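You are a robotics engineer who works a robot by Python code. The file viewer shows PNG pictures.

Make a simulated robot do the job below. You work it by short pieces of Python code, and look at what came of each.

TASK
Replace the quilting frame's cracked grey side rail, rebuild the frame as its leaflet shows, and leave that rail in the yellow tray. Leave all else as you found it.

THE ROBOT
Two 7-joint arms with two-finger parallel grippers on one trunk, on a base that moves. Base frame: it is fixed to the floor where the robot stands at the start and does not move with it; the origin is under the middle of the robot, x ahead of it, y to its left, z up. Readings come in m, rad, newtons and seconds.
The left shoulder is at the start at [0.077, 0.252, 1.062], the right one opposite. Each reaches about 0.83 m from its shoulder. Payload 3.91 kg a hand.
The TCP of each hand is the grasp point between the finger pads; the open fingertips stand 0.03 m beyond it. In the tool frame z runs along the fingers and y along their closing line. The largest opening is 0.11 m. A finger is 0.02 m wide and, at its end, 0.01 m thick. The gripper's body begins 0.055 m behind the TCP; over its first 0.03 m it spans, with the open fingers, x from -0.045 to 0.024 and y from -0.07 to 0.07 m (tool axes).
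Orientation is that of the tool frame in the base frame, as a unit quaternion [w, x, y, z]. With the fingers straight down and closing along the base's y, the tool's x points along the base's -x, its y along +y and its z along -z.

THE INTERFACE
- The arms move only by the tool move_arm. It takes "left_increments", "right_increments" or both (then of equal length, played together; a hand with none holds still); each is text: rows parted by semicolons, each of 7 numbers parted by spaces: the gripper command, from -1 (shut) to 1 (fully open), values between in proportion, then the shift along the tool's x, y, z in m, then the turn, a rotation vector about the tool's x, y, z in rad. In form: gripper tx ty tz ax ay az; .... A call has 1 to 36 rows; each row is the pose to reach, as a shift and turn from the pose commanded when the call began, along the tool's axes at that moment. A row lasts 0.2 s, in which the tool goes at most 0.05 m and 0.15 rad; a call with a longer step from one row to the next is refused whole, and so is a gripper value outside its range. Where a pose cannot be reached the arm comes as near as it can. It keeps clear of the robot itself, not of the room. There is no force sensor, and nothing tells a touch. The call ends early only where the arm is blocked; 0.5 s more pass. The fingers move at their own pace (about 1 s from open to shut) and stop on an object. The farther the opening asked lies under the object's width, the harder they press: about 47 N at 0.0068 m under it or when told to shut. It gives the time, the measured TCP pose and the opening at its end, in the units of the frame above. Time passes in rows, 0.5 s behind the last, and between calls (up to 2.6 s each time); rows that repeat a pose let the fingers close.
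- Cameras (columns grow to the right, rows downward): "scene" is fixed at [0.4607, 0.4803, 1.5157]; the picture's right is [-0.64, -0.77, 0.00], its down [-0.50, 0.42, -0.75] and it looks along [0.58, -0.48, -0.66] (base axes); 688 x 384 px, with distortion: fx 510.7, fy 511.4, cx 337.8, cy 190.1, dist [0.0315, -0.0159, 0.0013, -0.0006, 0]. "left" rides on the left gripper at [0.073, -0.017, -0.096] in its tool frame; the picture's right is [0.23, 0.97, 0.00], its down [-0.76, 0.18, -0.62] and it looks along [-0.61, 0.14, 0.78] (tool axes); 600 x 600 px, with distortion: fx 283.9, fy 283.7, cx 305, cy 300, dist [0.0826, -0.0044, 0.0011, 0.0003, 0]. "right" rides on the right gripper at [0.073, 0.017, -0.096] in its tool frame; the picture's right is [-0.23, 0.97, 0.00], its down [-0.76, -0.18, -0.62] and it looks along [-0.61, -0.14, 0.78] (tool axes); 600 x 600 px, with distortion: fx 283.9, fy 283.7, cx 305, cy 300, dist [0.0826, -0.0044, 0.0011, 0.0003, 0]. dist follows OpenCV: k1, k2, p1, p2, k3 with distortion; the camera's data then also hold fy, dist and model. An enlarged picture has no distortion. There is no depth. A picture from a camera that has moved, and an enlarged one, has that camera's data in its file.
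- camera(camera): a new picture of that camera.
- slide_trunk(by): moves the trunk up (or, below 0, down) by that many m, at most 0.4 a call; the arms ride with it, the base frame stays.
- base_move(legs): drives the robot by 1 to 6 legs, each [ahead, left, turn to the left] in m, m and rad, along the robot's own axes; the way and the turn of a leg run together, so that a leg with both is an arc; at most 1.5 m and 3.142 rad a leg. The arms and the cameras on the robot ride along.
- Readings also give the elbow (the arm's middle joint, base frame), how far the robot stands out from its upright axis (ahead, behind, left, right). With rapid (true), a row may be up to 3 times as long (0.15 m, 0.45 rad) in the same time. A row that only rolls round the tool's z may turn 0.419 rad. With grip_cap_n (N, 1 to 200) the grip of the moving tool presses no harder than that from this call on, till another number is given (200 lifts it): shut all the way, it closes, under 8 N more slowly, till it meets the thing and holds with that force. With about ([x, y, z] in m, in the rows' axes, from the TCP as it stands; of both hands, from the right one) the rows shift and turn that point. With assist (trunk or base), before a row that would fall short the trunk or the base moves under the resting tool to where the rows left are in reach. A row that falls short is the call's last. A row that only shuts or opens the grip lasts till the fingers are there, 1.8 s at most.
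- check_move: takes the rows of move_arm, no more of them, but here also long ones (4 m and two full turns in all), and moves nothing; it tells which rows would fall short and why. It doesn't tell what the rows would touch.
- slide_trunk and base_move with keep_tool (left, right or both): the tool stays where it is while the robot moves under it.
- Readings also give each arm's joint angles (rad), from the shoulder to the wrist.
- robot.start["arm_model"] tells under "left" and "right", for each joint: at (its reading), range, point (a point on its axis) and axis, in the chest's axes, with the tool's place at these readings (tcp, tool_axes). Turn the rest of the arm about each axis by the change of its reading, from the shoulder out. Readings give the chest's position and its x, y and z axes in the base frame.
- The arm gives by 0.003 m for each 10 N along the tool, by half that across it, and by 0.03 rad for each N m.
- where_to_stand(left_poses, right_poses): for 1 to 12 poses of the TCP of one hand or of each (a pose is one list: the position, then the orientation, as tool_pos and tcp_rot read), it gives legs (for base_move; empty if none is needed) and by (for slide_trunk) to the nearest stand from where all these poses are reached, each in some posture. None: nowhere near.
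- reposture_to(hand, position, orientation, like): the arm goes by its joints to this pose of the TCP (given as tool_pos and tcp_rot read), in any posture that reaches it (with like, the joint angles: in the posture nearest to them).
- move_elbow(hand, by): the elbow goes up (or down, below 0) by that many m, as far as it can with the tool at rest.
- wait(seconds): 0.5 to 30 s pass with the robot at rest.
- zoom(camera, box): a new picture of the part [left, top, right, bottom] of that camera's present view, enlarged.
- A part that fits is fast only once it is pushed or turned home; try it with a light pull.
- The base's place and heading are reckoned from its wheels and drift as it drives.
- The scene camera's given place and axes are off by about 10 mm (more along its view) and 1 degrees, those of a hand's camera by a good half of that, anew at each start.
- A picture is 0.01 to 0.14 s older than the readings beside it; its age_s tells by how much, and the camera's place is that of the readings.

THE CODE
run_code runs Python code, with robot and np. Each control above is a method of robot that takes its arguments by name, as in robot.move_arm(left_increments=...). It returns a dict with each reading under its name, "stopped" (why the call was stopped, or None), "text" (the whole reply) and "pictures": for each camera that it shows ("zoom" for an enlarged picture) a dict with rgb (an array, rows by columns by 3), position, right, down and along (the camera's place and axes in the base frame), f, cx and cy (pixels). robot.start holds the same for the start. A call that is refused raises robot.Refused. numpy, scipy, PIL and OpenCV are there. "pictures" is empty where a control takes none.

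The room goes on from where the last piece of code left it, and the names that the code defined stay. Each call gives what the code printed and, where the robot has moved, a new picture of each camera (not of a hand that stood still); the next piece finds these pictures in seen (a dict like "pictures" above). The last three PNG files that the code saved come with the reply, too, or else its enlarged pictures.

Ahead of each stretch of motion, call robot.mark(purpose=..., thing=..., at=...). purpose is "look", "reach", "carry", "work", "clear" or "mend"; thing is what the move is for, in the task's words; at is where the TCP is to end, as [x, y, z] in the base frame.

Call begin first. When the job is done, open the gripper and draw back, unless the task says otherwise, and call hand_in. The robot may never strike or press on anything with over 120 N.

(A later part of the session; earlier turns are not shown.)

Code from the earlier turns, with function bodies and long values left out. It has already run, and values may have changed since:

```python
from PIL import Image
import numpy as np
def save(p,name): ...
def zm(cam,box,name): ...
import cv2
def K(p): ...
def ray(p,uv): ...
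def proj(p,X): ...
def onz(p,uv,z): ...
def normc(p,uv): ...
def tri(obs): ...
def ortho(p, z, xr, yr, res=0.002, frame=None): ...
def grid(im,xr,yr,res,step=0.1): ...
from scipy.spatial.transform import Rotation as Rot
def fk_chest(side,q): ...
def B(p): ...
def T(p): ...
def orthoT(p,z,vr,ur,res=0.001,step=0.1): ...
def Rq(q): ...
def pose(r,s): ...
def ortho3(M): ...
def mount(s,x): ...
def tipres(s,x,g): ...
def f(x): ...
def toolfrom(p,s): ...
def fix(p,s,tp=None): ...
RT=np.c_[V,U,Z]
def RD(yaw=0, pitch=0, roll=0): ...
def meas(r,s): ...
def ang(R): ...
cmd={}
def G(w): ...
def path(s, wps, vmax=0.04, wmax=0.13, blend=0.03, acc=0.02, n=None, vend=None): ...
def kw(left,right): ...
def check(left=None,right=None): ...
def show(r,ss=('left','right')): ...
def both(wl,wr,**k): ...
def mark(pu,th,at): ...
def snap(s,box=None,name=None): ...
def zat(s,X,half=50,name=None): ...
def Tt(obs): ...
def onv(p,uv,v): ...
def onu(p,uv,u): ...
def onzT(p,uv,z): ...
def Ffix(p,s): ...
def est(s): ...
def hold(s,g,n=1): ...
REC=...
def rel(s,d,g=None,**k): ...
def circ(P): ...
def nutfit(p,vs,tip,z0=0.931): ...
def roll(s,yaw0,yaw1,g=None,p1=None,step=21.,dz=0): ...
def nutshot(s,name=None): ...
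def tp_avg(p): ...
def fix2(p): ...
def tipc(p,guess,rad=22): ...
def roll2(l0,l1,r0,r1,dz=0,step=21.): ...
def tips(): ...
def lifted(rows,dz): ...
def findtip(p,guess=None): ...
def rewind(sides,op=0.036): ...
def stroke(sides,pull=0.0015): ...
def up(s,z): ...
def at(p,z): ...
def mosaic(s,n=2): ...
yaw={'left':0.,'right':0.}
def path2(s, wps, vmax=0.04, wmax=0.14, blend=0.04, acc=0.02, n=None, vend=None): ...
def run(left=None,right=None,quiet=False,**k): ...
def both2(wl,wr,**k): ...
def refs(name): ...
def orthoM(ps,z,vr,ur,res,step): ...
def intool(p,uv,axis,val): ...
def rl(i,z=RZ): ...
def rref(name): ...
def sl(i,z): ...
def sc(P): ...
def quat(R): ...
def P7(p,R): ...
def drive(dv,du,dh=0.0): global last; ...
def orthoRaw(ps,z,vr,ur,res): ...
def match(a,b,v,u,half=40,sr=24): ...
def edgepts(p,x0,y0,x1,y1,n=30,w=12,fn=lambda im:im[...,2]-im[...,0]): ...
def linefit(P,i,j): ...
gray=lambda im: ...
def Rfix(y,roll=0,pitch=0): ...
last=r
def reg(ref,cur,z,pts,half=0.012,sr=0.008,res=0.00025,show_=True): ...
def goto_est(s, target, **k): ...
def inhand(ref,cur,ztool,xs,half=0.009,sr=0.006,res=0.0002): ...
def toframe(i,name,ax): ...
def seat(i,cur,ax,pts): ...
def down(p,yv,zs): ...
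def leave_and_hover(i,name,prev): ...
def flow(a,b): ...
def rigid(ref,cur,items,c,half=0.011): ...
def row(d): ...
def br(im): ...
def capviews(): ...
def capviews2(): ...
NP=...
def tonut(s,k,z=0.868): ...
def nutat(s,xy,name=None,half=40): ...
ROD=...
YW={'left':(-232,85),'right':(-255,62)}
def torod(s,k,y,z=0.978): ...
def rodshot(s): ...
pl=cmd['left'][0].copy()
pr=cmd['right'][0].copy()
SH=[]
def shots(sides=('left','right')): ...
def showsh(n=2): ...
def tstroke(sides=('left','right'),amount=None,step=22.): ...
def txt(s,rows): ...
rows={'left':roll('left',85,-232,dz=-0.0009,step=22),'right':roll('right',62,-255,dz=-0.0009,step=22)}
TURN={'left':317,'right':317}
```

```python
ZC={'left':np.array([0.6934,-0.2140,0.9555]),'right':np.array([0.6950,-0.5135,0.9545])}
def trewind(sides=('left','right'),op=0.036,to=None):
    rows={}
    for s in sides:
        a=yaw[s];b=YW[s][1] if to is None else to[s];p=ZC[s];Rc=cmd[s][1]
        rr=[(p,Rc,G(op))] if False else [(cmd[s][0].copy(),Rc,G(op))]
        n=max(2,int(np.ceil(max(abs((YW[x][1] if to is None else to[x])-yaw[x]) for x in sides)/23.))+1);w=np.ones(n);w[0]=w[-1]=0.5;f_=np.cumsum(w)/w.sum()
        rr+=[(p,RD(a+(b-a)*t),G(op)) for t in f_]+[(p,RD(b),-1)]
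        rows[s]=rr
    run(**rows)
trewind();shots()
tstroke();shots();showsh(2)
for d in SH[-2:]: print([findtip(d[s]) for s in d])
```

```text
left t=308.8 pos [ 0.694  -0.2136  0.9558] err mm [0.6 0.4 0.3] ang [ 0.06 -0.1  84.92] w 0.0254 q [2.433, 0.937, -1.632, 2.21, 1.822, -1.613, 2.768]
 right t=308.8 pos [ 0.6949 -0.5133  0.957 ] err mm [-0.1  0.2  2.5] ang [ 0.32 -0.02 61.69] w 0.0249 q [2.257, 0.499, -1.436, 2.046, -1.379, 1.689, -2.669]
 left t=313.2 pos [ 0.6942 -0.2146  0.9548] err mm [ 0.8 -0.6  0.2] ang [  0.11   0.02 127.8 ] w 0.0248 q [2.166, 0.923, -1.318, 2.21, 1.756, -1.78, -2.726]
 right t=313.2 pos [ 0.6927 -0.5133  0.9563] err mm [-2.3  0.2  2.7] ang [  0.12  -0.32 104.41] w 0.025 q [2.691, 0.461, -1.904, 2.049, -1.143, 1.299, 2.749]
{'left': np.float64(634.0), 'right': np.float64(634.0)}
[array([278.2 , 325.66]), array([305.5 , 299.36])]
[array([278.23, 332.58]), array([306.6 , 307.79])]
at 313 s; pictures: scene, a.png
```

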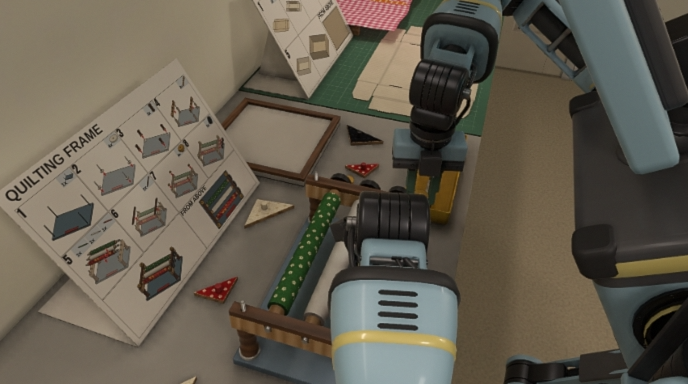

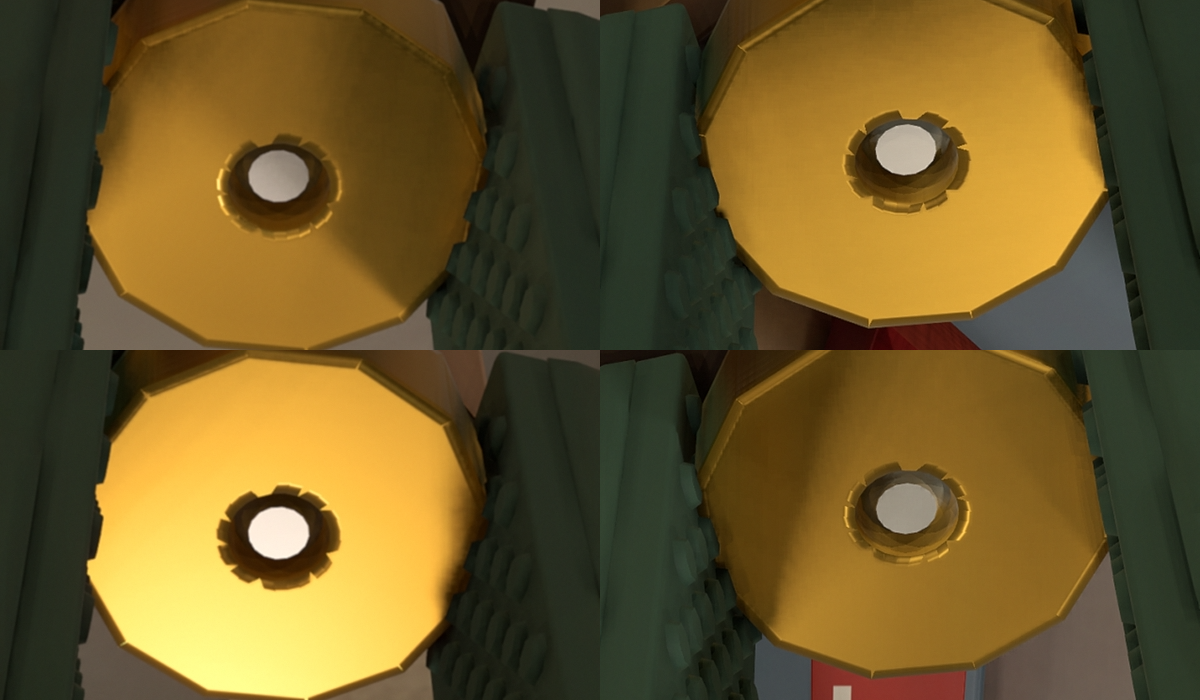

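```python
ZC['left'][2]=0.955;ZC['right'][2]=0.9535;ZC['right'][1]=-0.5139
trewind();shots()
tstroke();shots();showsh(2)
for d in SH[-2:]: print([findtip(d[s]) for s in d])
im=np.hstack([SH[-1]['left']['rgb'][230:430,180:380],SH[-1]['right']['rgb'][220:420,210:410]])
def crop(p,c,h): return cv2.resize(p['rgb'][c[1]-h:c[1]+h,c[0]-h:c[0]+h],(600,600),interpolation=cv2.INTER_CUBIC)
print(REC['nutFL']['z']['f'],SH[-1]['left']['f'],REC['nutFR']['z']['f'],SH[-1]['right']['f'])
k=REC['nutFL']['z']['f']/SH[-1]['left']['f']
Image.fromarray(np.vstack([np.hstack([crop(SH[-1]['left'],(279,335),100),crop(SH[-1]['right'],(308,320),100)]),np.hstack([crop(REC['nutFL']['z'],(304,298),int(100*k)),crop(REC['nutFR']['z'],(312,324),int(100*k))])])).save('b.png')
```

```text
left t=318.2 pos [ 0.6938 -0.2144  0.9568] err mm [ 0.4 -0.4  1.8] ang [ 0.06 -0.1  85.02] w 0.0248 q [2.409, 0.939, -1.618, 2.211, 1.81, -1.616, 2.773]
 right t=318.2 pos [ 0.6944 -0.5132  0.956 ] err mm [-0.6  0.7  2.5] ang [ 0.41  0.06 61.78] w 0.0251 q [2.239, 0.499, -1.435, 2.047, -1.391, 1.693, -2.67]
 left t=321.8 pos [ 0.694  -0.2148  0.9561] err mm [ 0.6 -0.8  2. ] ang [  0.02  -0.11 128.04] w 0.0248 q [2.161, 0.923, -1.321, 2.211, 1.751, -1.778, -2.726]
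 right t=321.8 pos [ 0.6939 -0.5138  0.9553] err mm [-1.1  0.1  2.7] ang [  0.26  -0.03 104.73] w 0.0248 q [2.679, 0.461, -1.906, 2.049, -1.155, 1.299, 2.747]
{'left': np.float64(951.0), 'right': np.float64(951.0)}
[array([279.11, 317.81]), array([308.19, 314.78])]
[array([279.16, 324.7 ]), array([309.07, 322.68])]
1425.8 2132.6 1425.8 2132.6
at 322 s; pictures: scene, a.png, b.png
```

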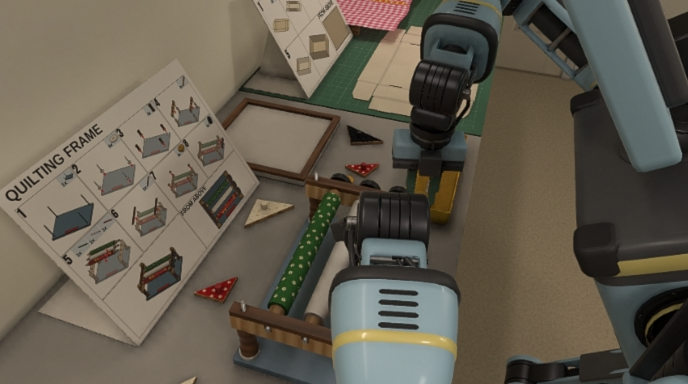

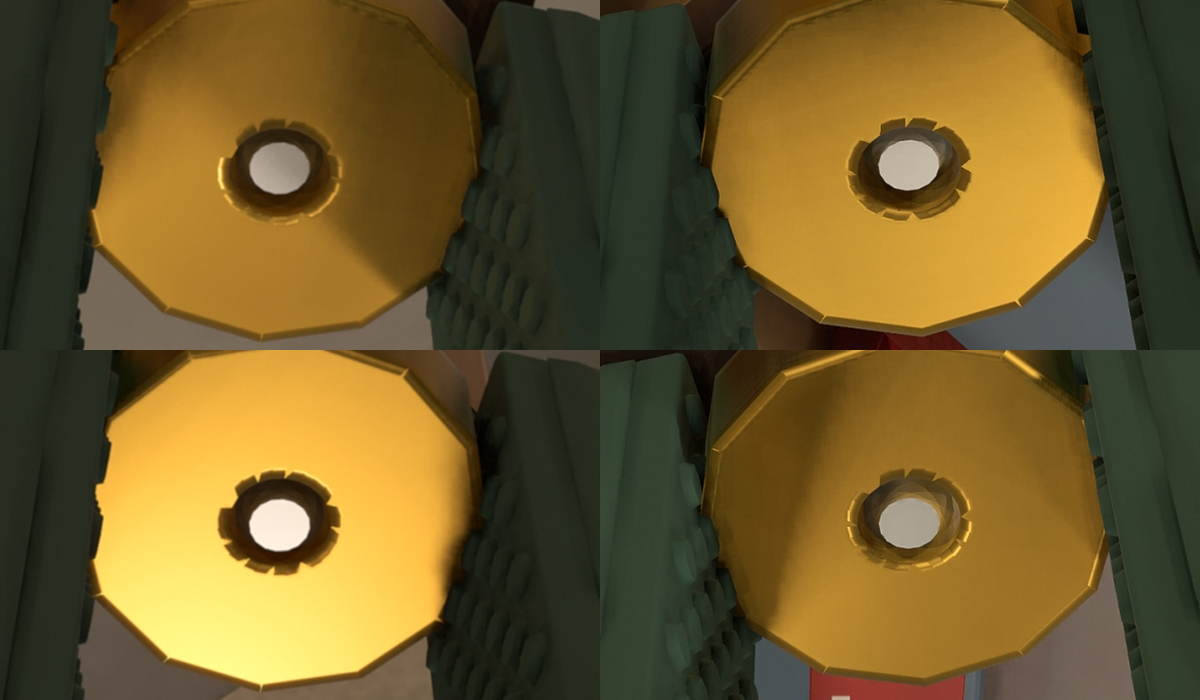

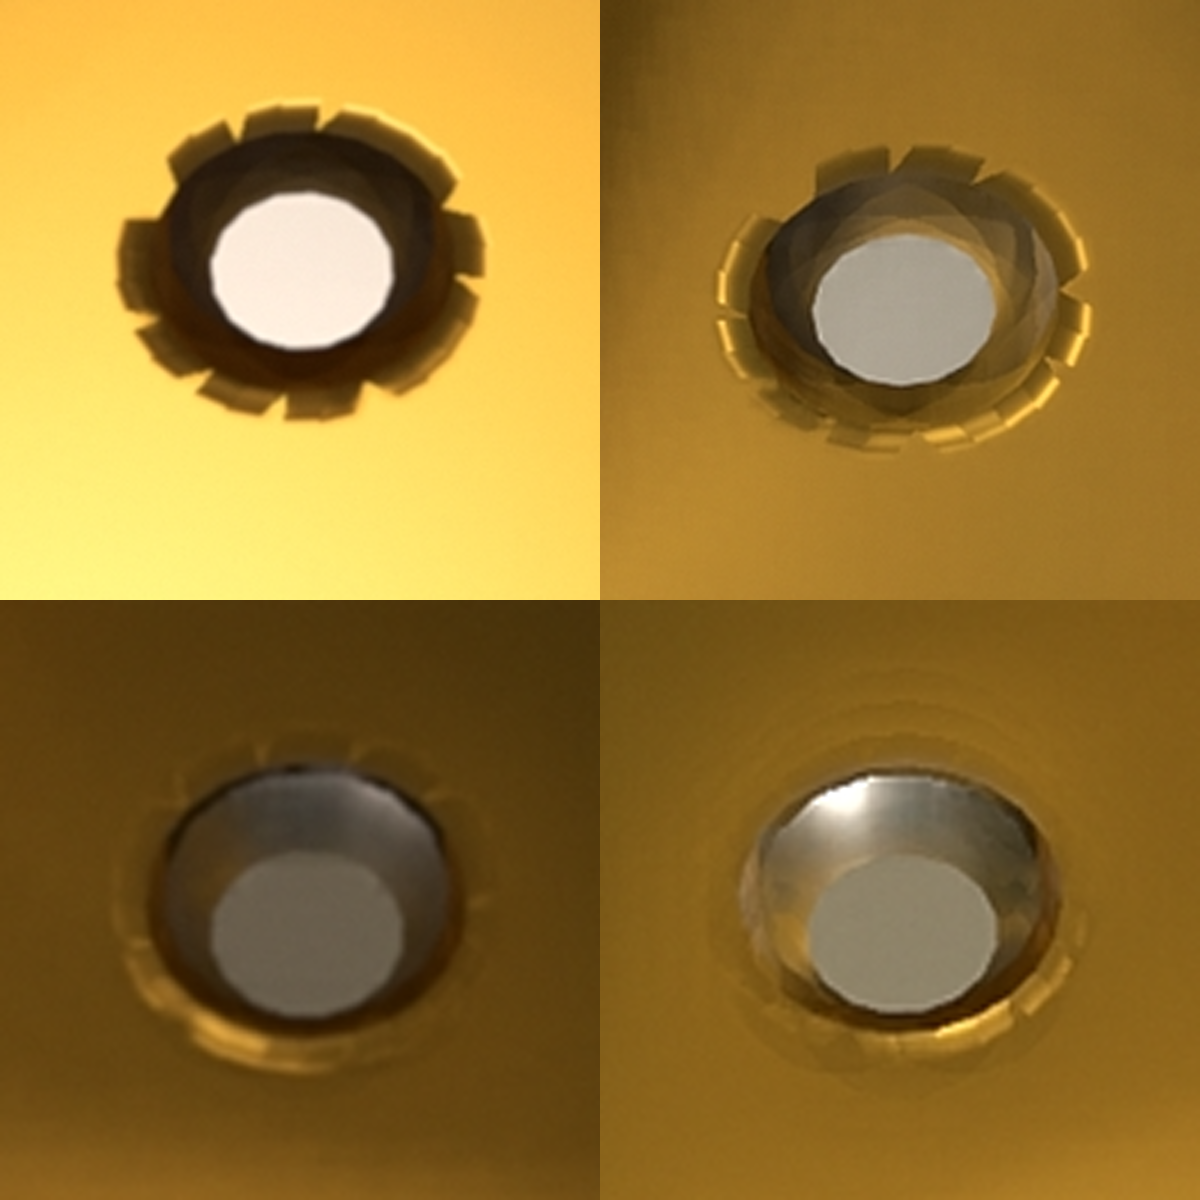

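```python
ZC['left'][2]=0.954;ZC['right'][2]=0.953
trewind();shots()
def slowroll(s,a,b,dz):
    st=[11]+[22]*11+[18,15,12,10,6,3];st=np.array(st,float);f_=np.cumsum(st)/st.sum();p0=cmd[s][0]
    return [(p0+[0,0,dz*t],RD(a+(b-a)*t),-1) for t in f_]
run(left=slowroll('left',85,-232,-0.0009),right=slowroll('right',62,-255,-0.0009))
for s in TURN: TURN[s]+=317
shots();showsh(2)
for d in SH[-2:]: print([findtip(d[s]) for s in d])
Image.fromarray(np.vstack([np.hstack([crop(SH[-1]['left'],(279,325),100),crop(SH[-1]['right'],(308,320),100)]),np.hstack([crop(REC['nutFL']['z'],(304,298),int(100*k)),crop(REC['nutFR']['z'],(312,324),int(100*k))])])).save('b.png')
```

```text
left t=326.2 pos [ 0.6934 -0.2138  0.9549] err mm [0.  0.2 0.9] ang [-0.04 -0.16 84.92] w 0.0251 q [2.409, 0.937, -1.632, 2.213, 1.801, -1.607, 2.773]
 right t=326.2 pos [ 0.6943 -0.5116  0.9551] err mm [-0.7  2.3  2.1] ang [ 0.32 -0.02 61.78] w 0.025 q [2.239, 0.501, -1.445, 2.046, -1.395, 1.681, -2.672]
 left t=330.3 pos [ 0.6944 -0.2145  0.9541] err mm [ 1.  -0.5  1. ] ang [ -0.11  -0.02 128.04] w 0.0246 q [2.142, 0.923, -1.318, 2.213, 1.735, -1.777, -2.726]
 right t=330.3 pos [ 0.6934 -0.5124  0.9545] err mm [-1.6  1.5  2.4] ang [  0.23  -0.28 104.99] w 0.025 q [2.655, 0.463, -1.894, 2.051, -1.173, 1.304, 2.752]
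[array([278.16, 336.91]), array([307.07, 318.  ])]
[array([278.14, 343.7 ]), array([307.52, 326.32])]
at 330 s; pictures: scene, a.png, b.png
```

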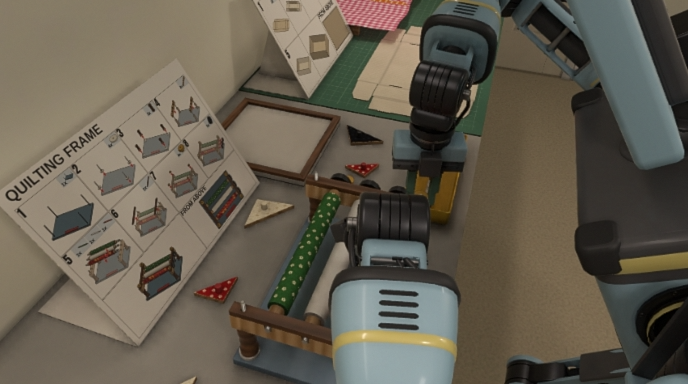

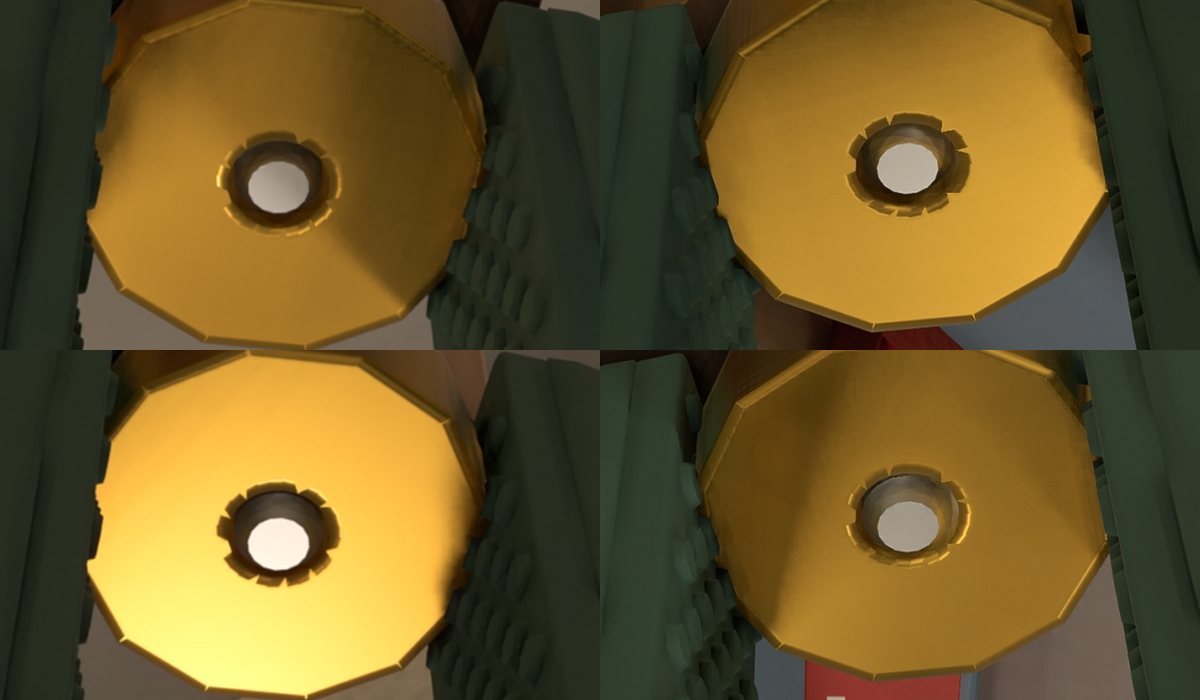

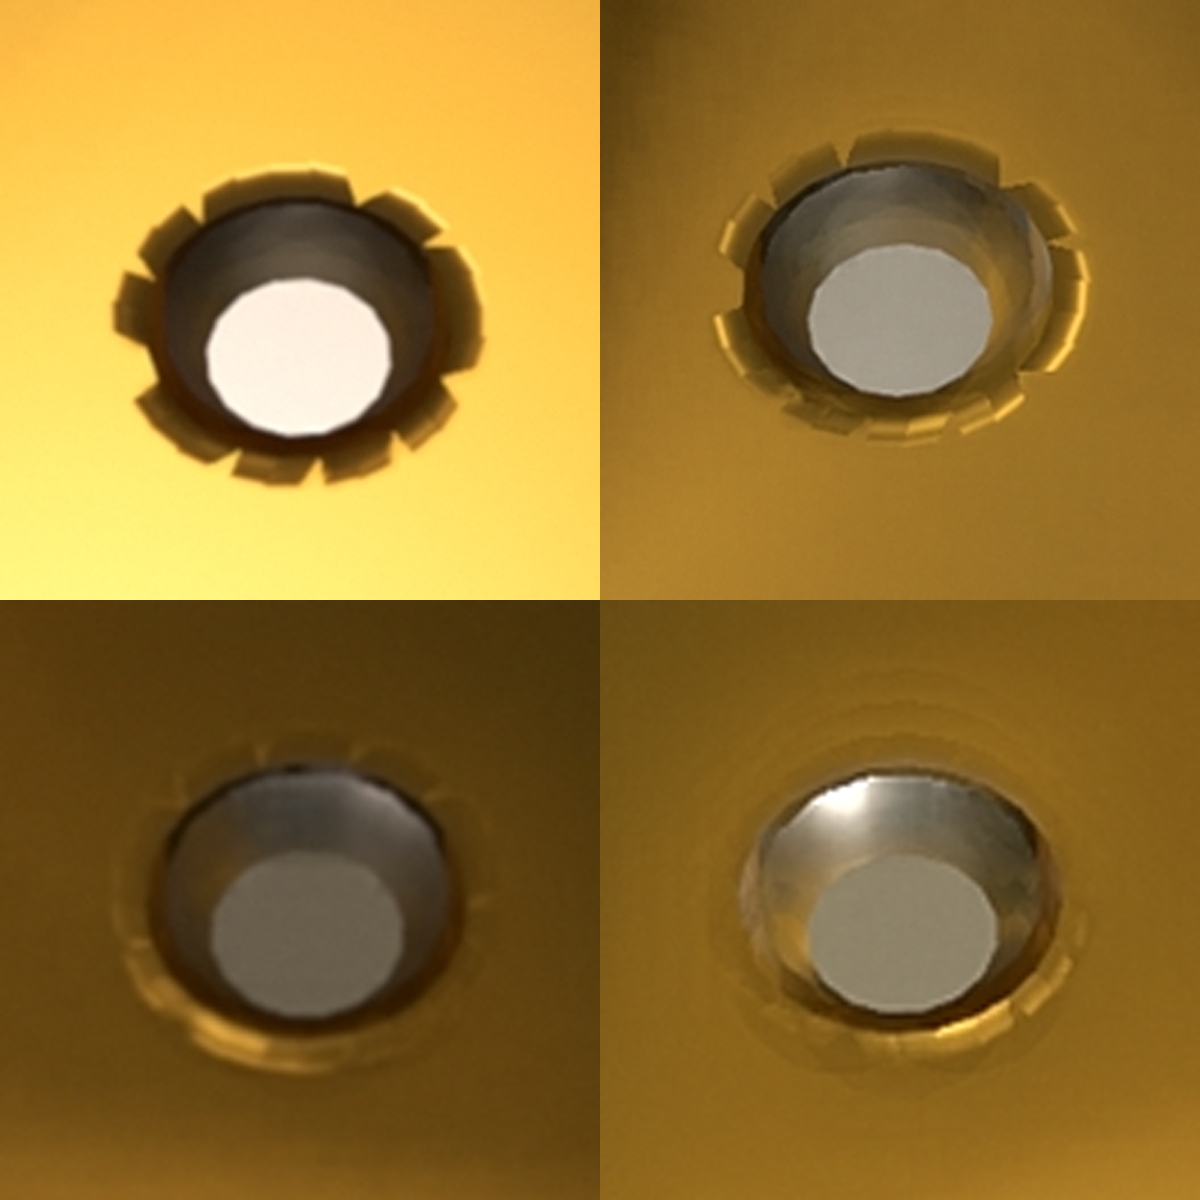

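```python
ZC['left'][2]=0.9535;ZC['right'][2]=0.9525
trewind(to={'left':-20,'right':-40});shots()
def lag(s):
    R=meas(last,s)[1];a=np.degrees(np.arctan2(-R[1,0],-R[0,0]));return (a-yaw[s]+180)%360-180
def tighten(sides,amt,step=12.):
    rows={s:roll(s,yaw[s],yaw[s]-amt,dz=-amt/360*0.001,step=step) for s in sides}
    run(**rows,quiet=True)
    for s in sides: TURN[s]+=amt
    print({s:(round(float(TURN[s])),round(lag(s),2),last[s+'_width']) for s in sides})
print(lag('left'),lag('right'))
tighten(('left','right'),45);shots()
showsh(2)
```

```text
left t=333.9 pos [ 0.6943 -0.2137  0.9543] err mm [0.9 0.3 0.8] ang [  0.36   0.07 -19.89] w 0.0262 q [2.334, 0.939, -1.531, 2.215, 1.787, -1.665, 0.956]
 right t=333.9 pos [ 0.6937 -0.5148  0.955 ] err mm [-1.3 -0.9  2.5] ang [ -0.01   0.23 -40.2 ] w 0.026 q [2.342, 0.508, -1.541, 2.051, -1.344, 1.6, -0.908]
0.1087408739056741 -0.20250713145546229
{'left': (1313, np.float64(0.36), 0.027), 'right': (1313, np.float64(0.53), 0.026)}
at 335 s; pictures: scene, right, left, a.png
```

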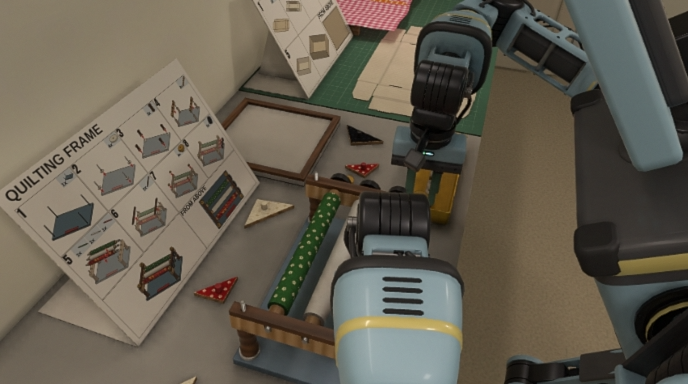

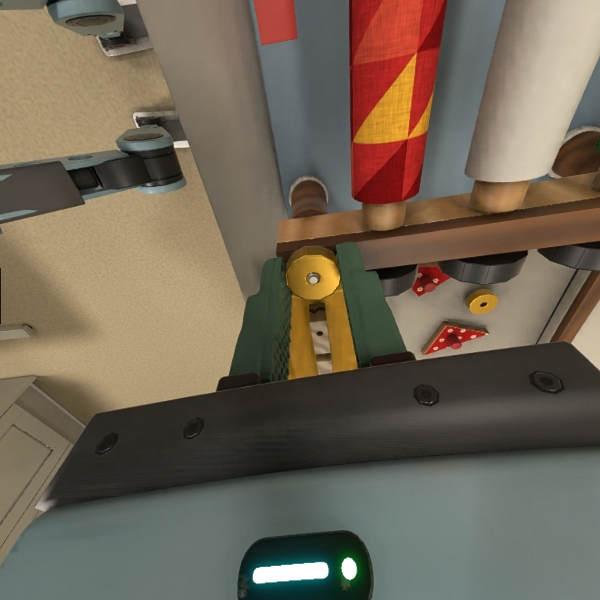

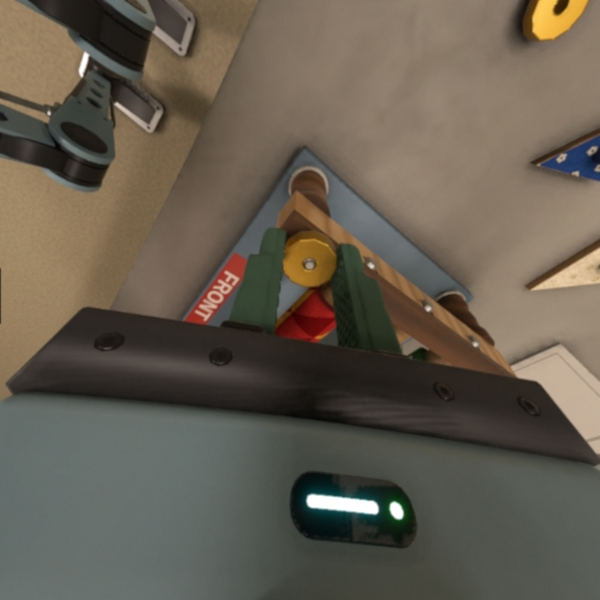

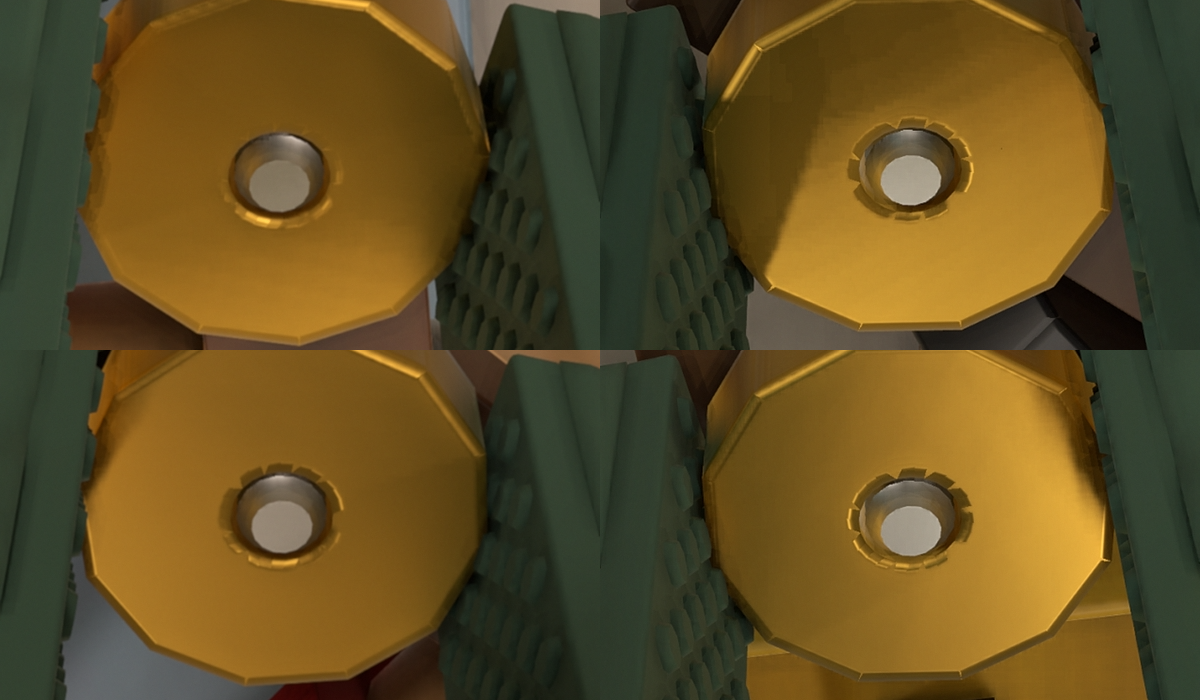

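```python
def unwrap(p,hc,r0=2.6,r1=5.2,zt=0.019,n=720,m=60):
    s=p['side'];c=intool(p,np.array([hc],float),2,zt)[0]
    # homography tool plane -> picture
    uv=np.array([(100,100),(500,100),(500,500),(100,500)],float);X=intool(p,uv,2,zt)[:,:2]
    H=cv2.getPerspectiveTransform((X*1000).astype(np.float32),uv.astype(np.float32))
    th=np.linspace(0,2*np.pi,n,endpoint=False);rr=np.linspace(r0,r1,m)
    P=np.stack([c[0]*1000+rr[:,None]*np.cos(th),c[1]*1000+rr[:,None]*np.sin(th)],-1).astype(np.float32)
    q=cv2.perspectiveTransform(P.reshape(-1,1,2),H).reshape(m,n,2)
    return cv2.remap(p['rgb'],q[...,0],q[...,1],cv2.INTER_CUBIC)
def strips(ps):
    out=[]
    for p in ps:
        t=findtip(p);u=unwrap(p,(t[0]+0.5,t[1]-11),n=1440,m=80).astype(np.float32)
        g=u.mean(2);g=g/ (cv2.GaussianBlur(g[-8:].mean(0)[None],(0,0),20)+1);out.append(np.clip((g-0.55)*330,0,255).astype(np.uint8));out.append(np.full((4,1440),255,np.uint8))
    im=np.vstack(out);im[:6,::120]=255
    return im
Image.fromarray(strips([SH[-3]['left'],SH[-2]['left'],SH[-1]['left'],SH[-3]['right'],SH[-2]['right'],SH[-1]['right']])).save('a.png')
```

```text
at 335 s; pictures: a.png
```

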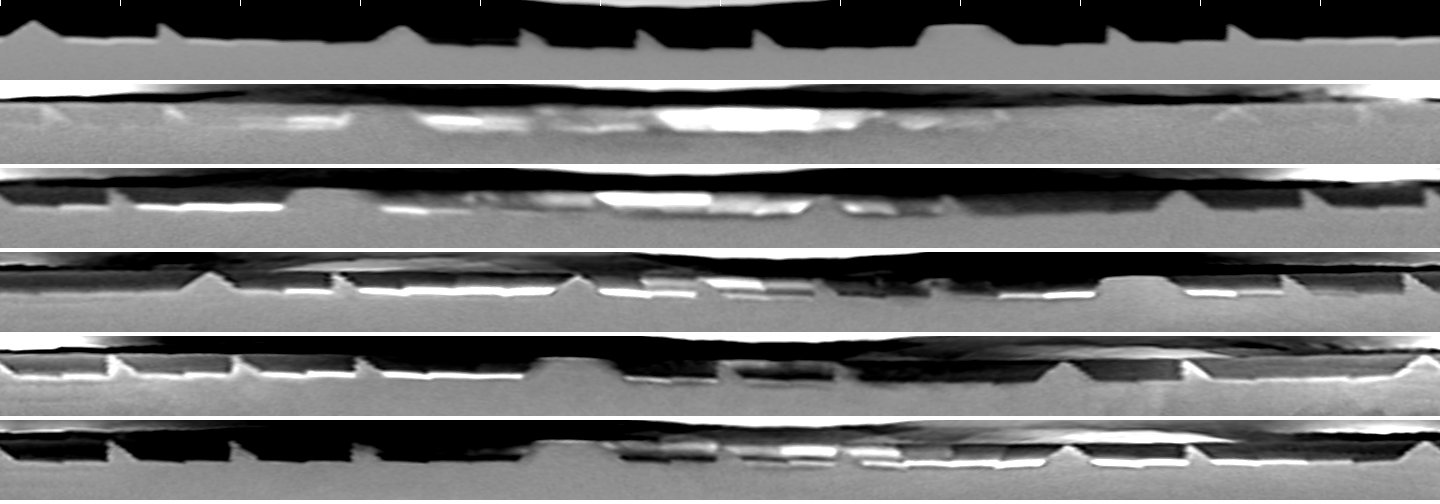

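```python
def strips2(items):
    out=[]
    for p,hc in items:
        u=unwrap(p,hc,n=1440,m=80,zt=0.016).astype(np.float32)
        g=u.mean(2);g=g/ (cv2.GaussianBlur(g[-8:].mean(0)[None],(0,0),20)+1);out.append(np.clip((g-0.8)*600,0,255).astype(np.uint8));out.append(np.full((4,1440),255,np.uint8))
    im=np.vstack(out);im[:6,::120]=255
    return im
Image.fromarray(strips2([(REC['nutFL']['z'],(304.5,298)),(REC['nutFR']['z'],(312,324))])).save('a.png')
for k_ in ('nutFL','nutFR','nutFL2','nutFR2'):
    R=RT.T@REC[k_]['z']['tool'][1];print(k_,np.degrees(np.arctan2(-R[1,0],-R[0,0])),REC[k_]['z']['t'])
```

```text
nutFL -0.18320246452344188 7.2
nutFR 0.06955916628068648 7.2
nutFL2 78.37011377291887 58.4
nutFR2 54.96529075212123 66.1
at 335 s; pictures: a.png
```

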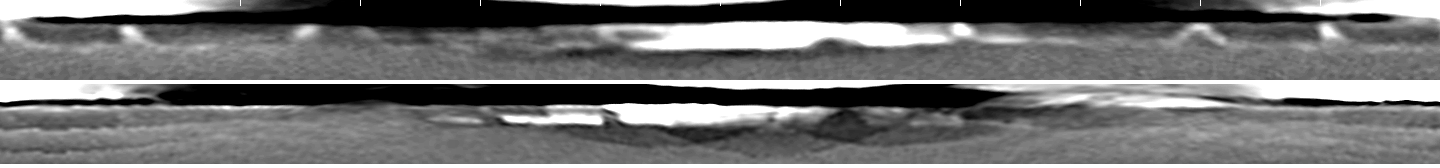

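```python
rows={'left':roll('left',yaw['left'],yaw['left']-16,step=4.3),'right':roll('right',yaw['right'],yaw['right']-45,dz=-0.0001,step=12)}
print(len(rows['left']),len(rows['right']))
run(**rows);TURN['left']+=16;TURN['right']+=45
print(lag('left'),lag('right'),yaw)
shots();showsh(2)
Image.fromarray(strips([SH[-2]['left'],SH[-1]['left'],SH[-2]['right'],SH[-1]['right']])).save('b.png')
```

```text
5 5
 left t=336.6 pos [ 0.6951 -0.2143  0.9544] err mm [ 1.7 -0.3  1. ] ang [  0.12   0.3  -81.08] w 0.0252 q [2.283, 0.937, -1.475, 2.213, 1.773, -1.693, -0.106]
 right t=336.6 pos [ 0.694  -0.5124  0.9552] err mm [-1.   1.5  2.9] ang [  -0.08    0.08 -129.33] w 0.0248 q [2.457, 0.501, -1.672, 2.049, -1.288, 1.492, 0.623]
-0.07966849482704674 0.6704396769654579 {'left': np.float64(-81.0), 'right': np.float64(-130.0)}
at 337 s; pictures: scene, right, left, a.png, b.png
```

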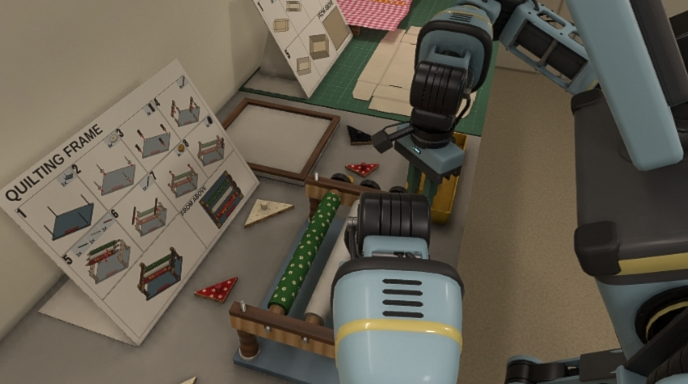

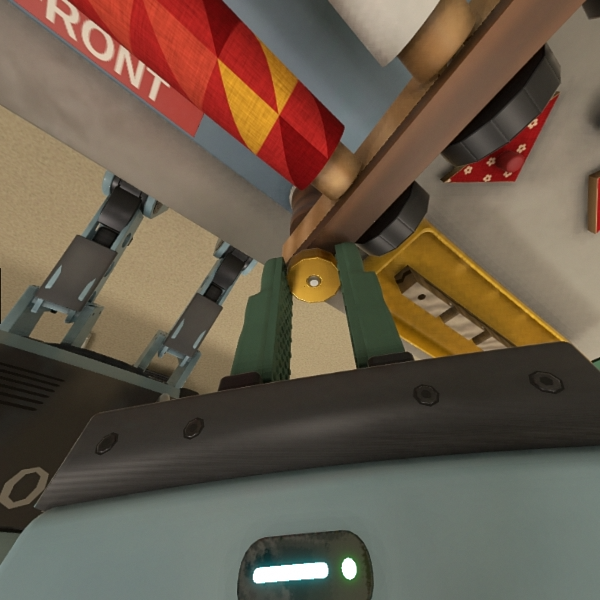

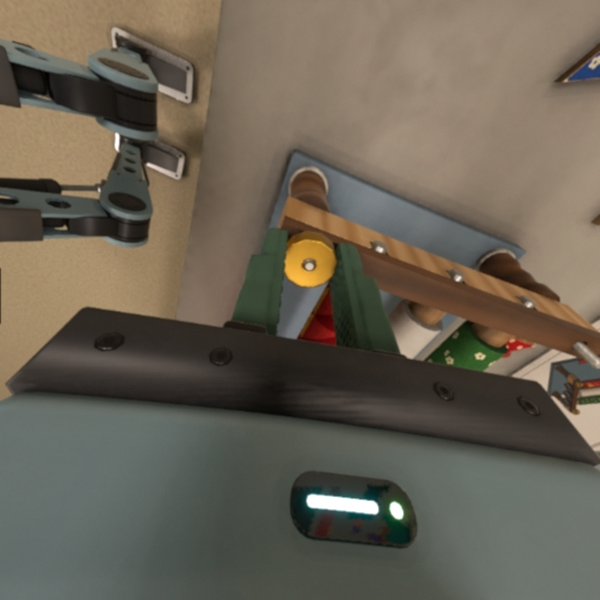

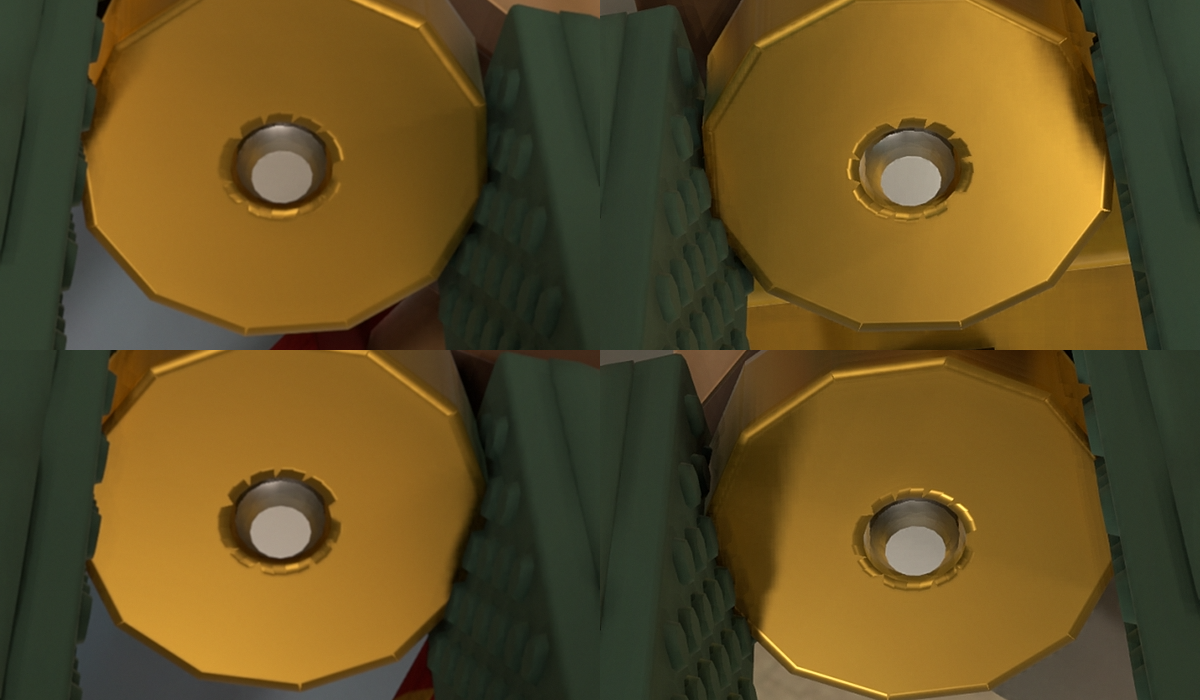

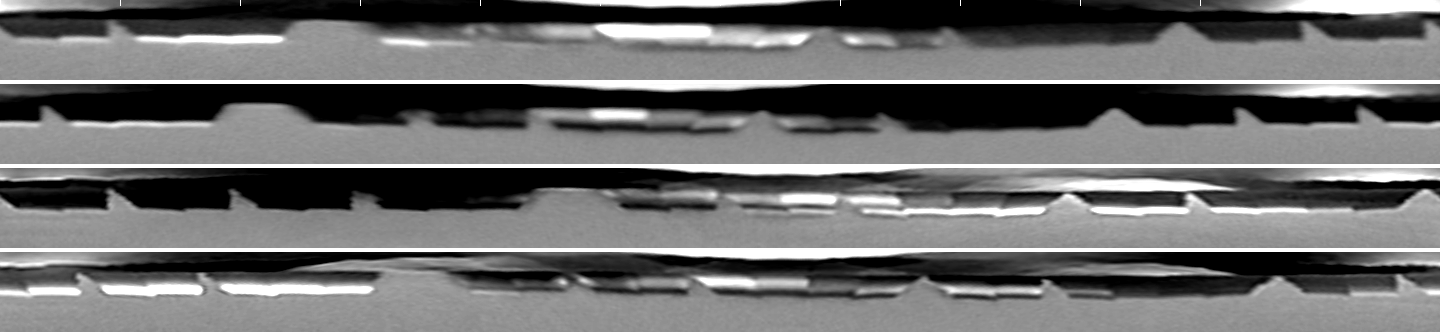

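```python
z0={s:est(s)[0][2] for s in ('left','right')}
run(left=[(up('left',0.9555),cmd['left'][1],-1),(up('left',0.9568),cmd['left'][1],-1)],right=[(up('right',0.9545),cmd['right'][1],-1),(up('right',0.9565),cmd['right'][1],-1)])
shots();showsh(2)
print(z0,{s:est(s)[0][2] for s in ('left','right')})
for d in SH[-2:]: print([findtip(d[s]) for s in d])
```

```text
left t=337.3 pos [ 0.6951 -0.2141  0.9558] err mm [ 1.7 -0.1 -1. ] ang [ -0.2    0.16 -81.03] w 0.0252 q [2.285, 0.935, -1.471, 2.213, 1.78, -1.696, -0.106]
 right t=337.3 pos [ 0.6953 -0.5135  0.9565] err mm [0.3 0.4 0. ] ang [  -0.24   -0.09 -129.65] w 0.0248 q [2.459, 0.503, -1.669, 2.047, -1.283, 1.494, 0.627]
{'left': np.float64(0.9544636626180185), 'right': np.float64(0.9553627913091252)} {'left': np.float64(0.9556873903818498), 'right': np.float64(0.956021755592651)}
[array([280.21, 331.64]), array([315.  , 350.58])]
[array([280.25, 331.59]), array([314.66, 350.74])]
at 337 s; pictures: scene, a.png
```

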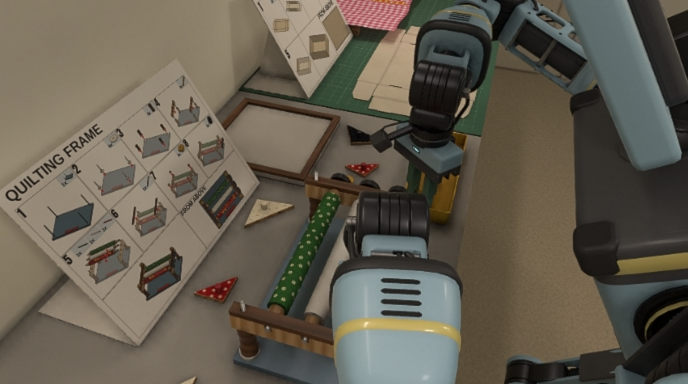

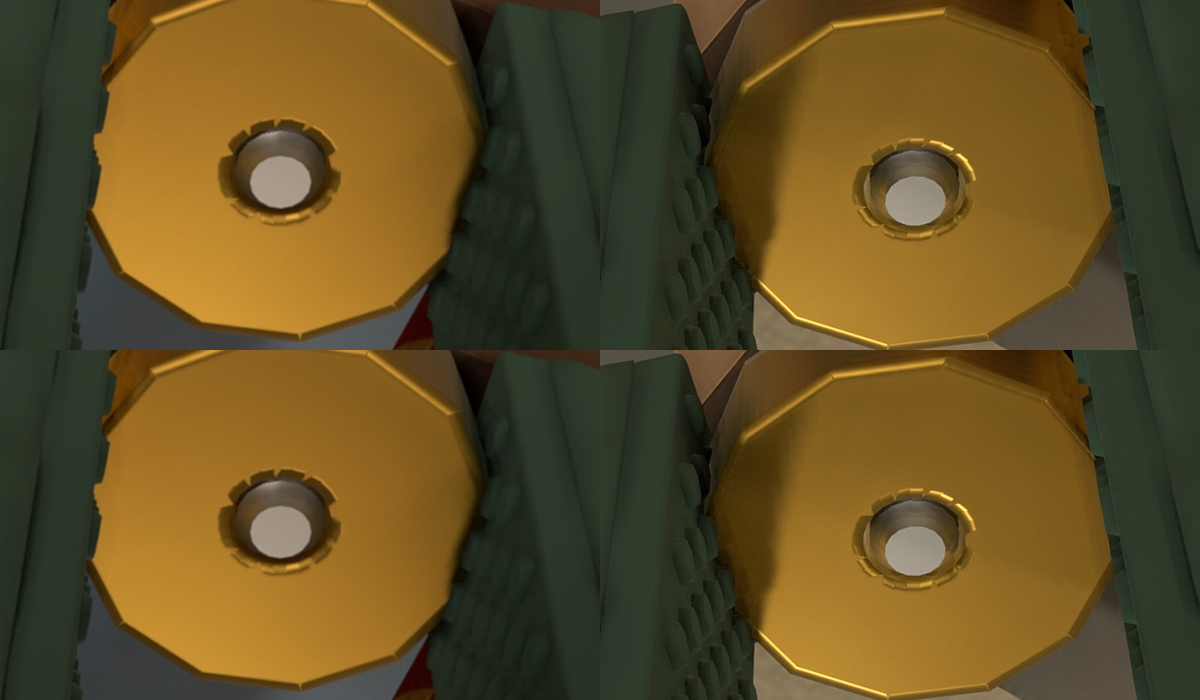

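```python
mark('clear','brass nuts',at(ROD['FL'],0.99))
run(left=[(up('left',0.9555),cmd['left'][1],G(0.036))],right=[(up('right',0.9545),cmd['right'][1],G(0.036))],quiet=True)
NP['NL1']=np.array([0.7467,-0.0520]);NP['NR1']=np.array([0.8625,-0.6565])
OFF={'left':np.array([0.0005,-0.0005,0.0005]),'right':np.array([-0.002,-0.0008,0.0012])}
def tonut2(s,k,z=0.868):
    p=at(NP[k],0)-OFF[s];p0=cmd[s][0]
    return [(at(p0,0.992),None,None),(at(p,0.992)*0.85+at(p0,0.992)*0.15,yaw[s]*0.3,G(0.04)),(at(p,0.92),0,G(0.04)),(at(p,z),0,G(0.04))]
l,r=both2(tonut2('left','NL1'),tonut2('right','NR1'),blend=0.025)
print(len(l));check(l,r)
for a,b in zip(l,r): print(a[0].round(3),b[0].round(3),round(np.degrees(np.arctan2(-a[1][1,0],-a[1][0,0]))),round(np.degrees(np.arctan2(-b[1][1,0],-b[1][0,0]))))
```

```text
20
every row is in reach
[ 0.693 -0.214  0.962] [ 0.695 -0.514  0.967] -81 -130
[ 0.693 -0.214  0.977] [ 0.7   -0.518  0.991] -81 -127
[ 0.697 -0.204  0.992] [ 0.713 -0.529  0.992] -77 -119
[ 0.701 -0.191  0.992] [ 0.725 -0.539  0.992] -72 -111
[ 0.705 -0.178  0.992] [ 0.738 -0.55   0.992] -66 -103
[ 0.71  -0.164  0.992] [ 0.75  -0.56   0.992] -61 -95
[ 0.714 -0.151  0.992] [ 0.763 -0.571  0.992] -55 -87
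[ 0.718 -0.138  0.992] [ 0.775 -0.581  0.992] -50 -79
[ 0.723 -0.124  0.992] [ 0.788 -0.592  0.992] -44 -71
[ 0.727 -0.111  0.992] [ 0.8   -0.602  0.992] -39 -63
[ 0.731 -0.097  0.992] [ 0.813 -0.612  0.992] -33 -56
[ 0.736 -0.084  0.992] [ 0.825 -0.623  0.992] -28 -48
[ 0.739 -0.074  0.984] [ 0.837 -0.633  0.99 ] -22 -40
[ 0.741 -0.068  0.969] [ 0.844 -0.638  0.979] -17 -32
[ 0.743 -0.063  0.953] [ 0.849 -0.643  0.964] -11 -24
[ 0.744 -0.057  0.937] [ 0.854 -0.647  0.95 ] -6 -16
[ 0.746 -0.052  0.914] [ 0.859 -0.651  0.935] -1 -8
[ 0.746 -0.052  0.89 ] [ 0.864 -0.655  0.912] 0 -1
[ 0.746 -0.052  0.874] [ 0.864 -0.656  0.88 ] 0 0
[ 0.746 -0.052  0.868] [ 0.864 -0.656  0.868] 0 0
at 338 s; pictures: scene, right, left
```

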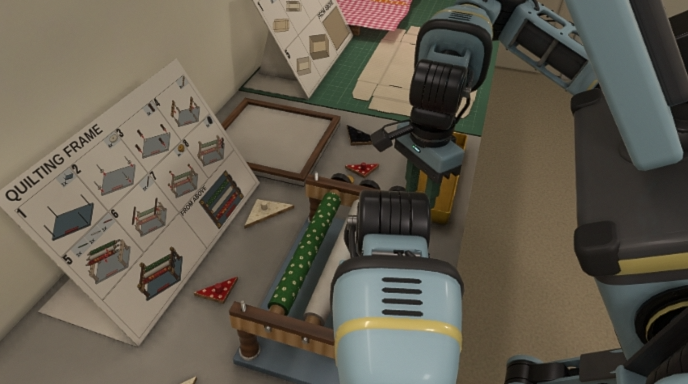

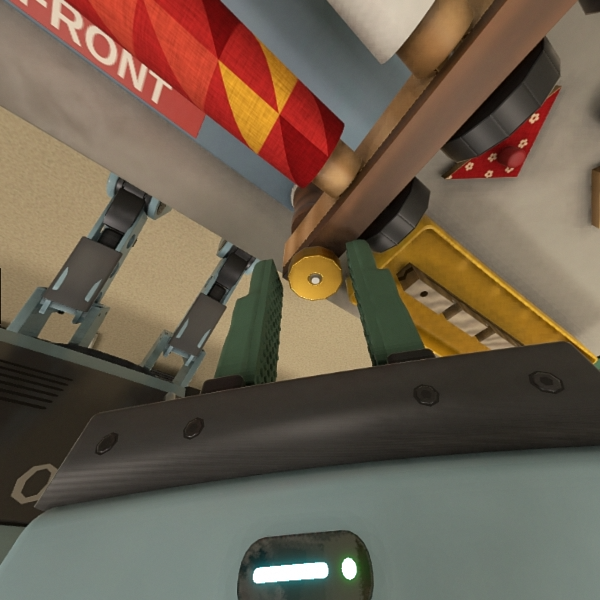

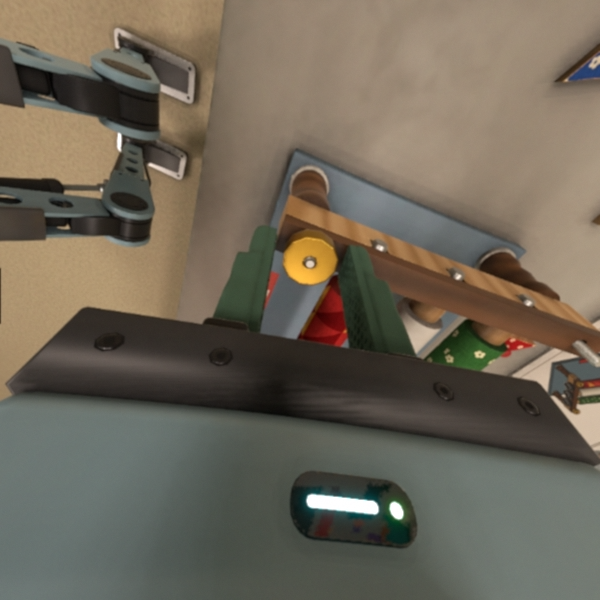

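```python
mark('reach','brass nuts',at(NP['NL1'],0.832))
run(left=l,right=r)
pa=nutat('left',NP['NL1']);pb=nutat('right',NP['NR1'])
Image.fromarray(np.hstack([pa['rgb'],pb['rgb']])).save('a.png')
print(est('left')[0],est('right')[0])
z=robot.zoom(camera='scene',box=[330,170,450,240])['pictures']['zoom']['rgb'];z2=robot.zoom(camera='scene',box=[300,314,420,384])['pictures']['zoom']['rgb']
Image.fromarray(br(np.hstack([z,z2]))).save('b.png')
```

```text
left t=342.5 pos [ 0.7456 -0.0499  0.8694] err mm [-0.6  1.6  1.4] ang [ 0.08 -0.14 -0.18] w 0.04 q [2.114, 1.271, -1.573, 1.984, 1.559, -1.555, 0.728]
 right t=342.5 pos [ 0.862  -0.6563  0.8684] err mm [-2.5 -0.6  0.4] ang [ 0.36  0.01 -0.18] w 0.0389 q [2.135, 0.665, -1.597, 1.515, -1.564, 1.543, -2.3]
[ 0.7456 -0.0508  0.8689] [ 0.863  -0.6559  0.8683]
at 343 s; pictures: scene, right, left, a.png, b.png
```

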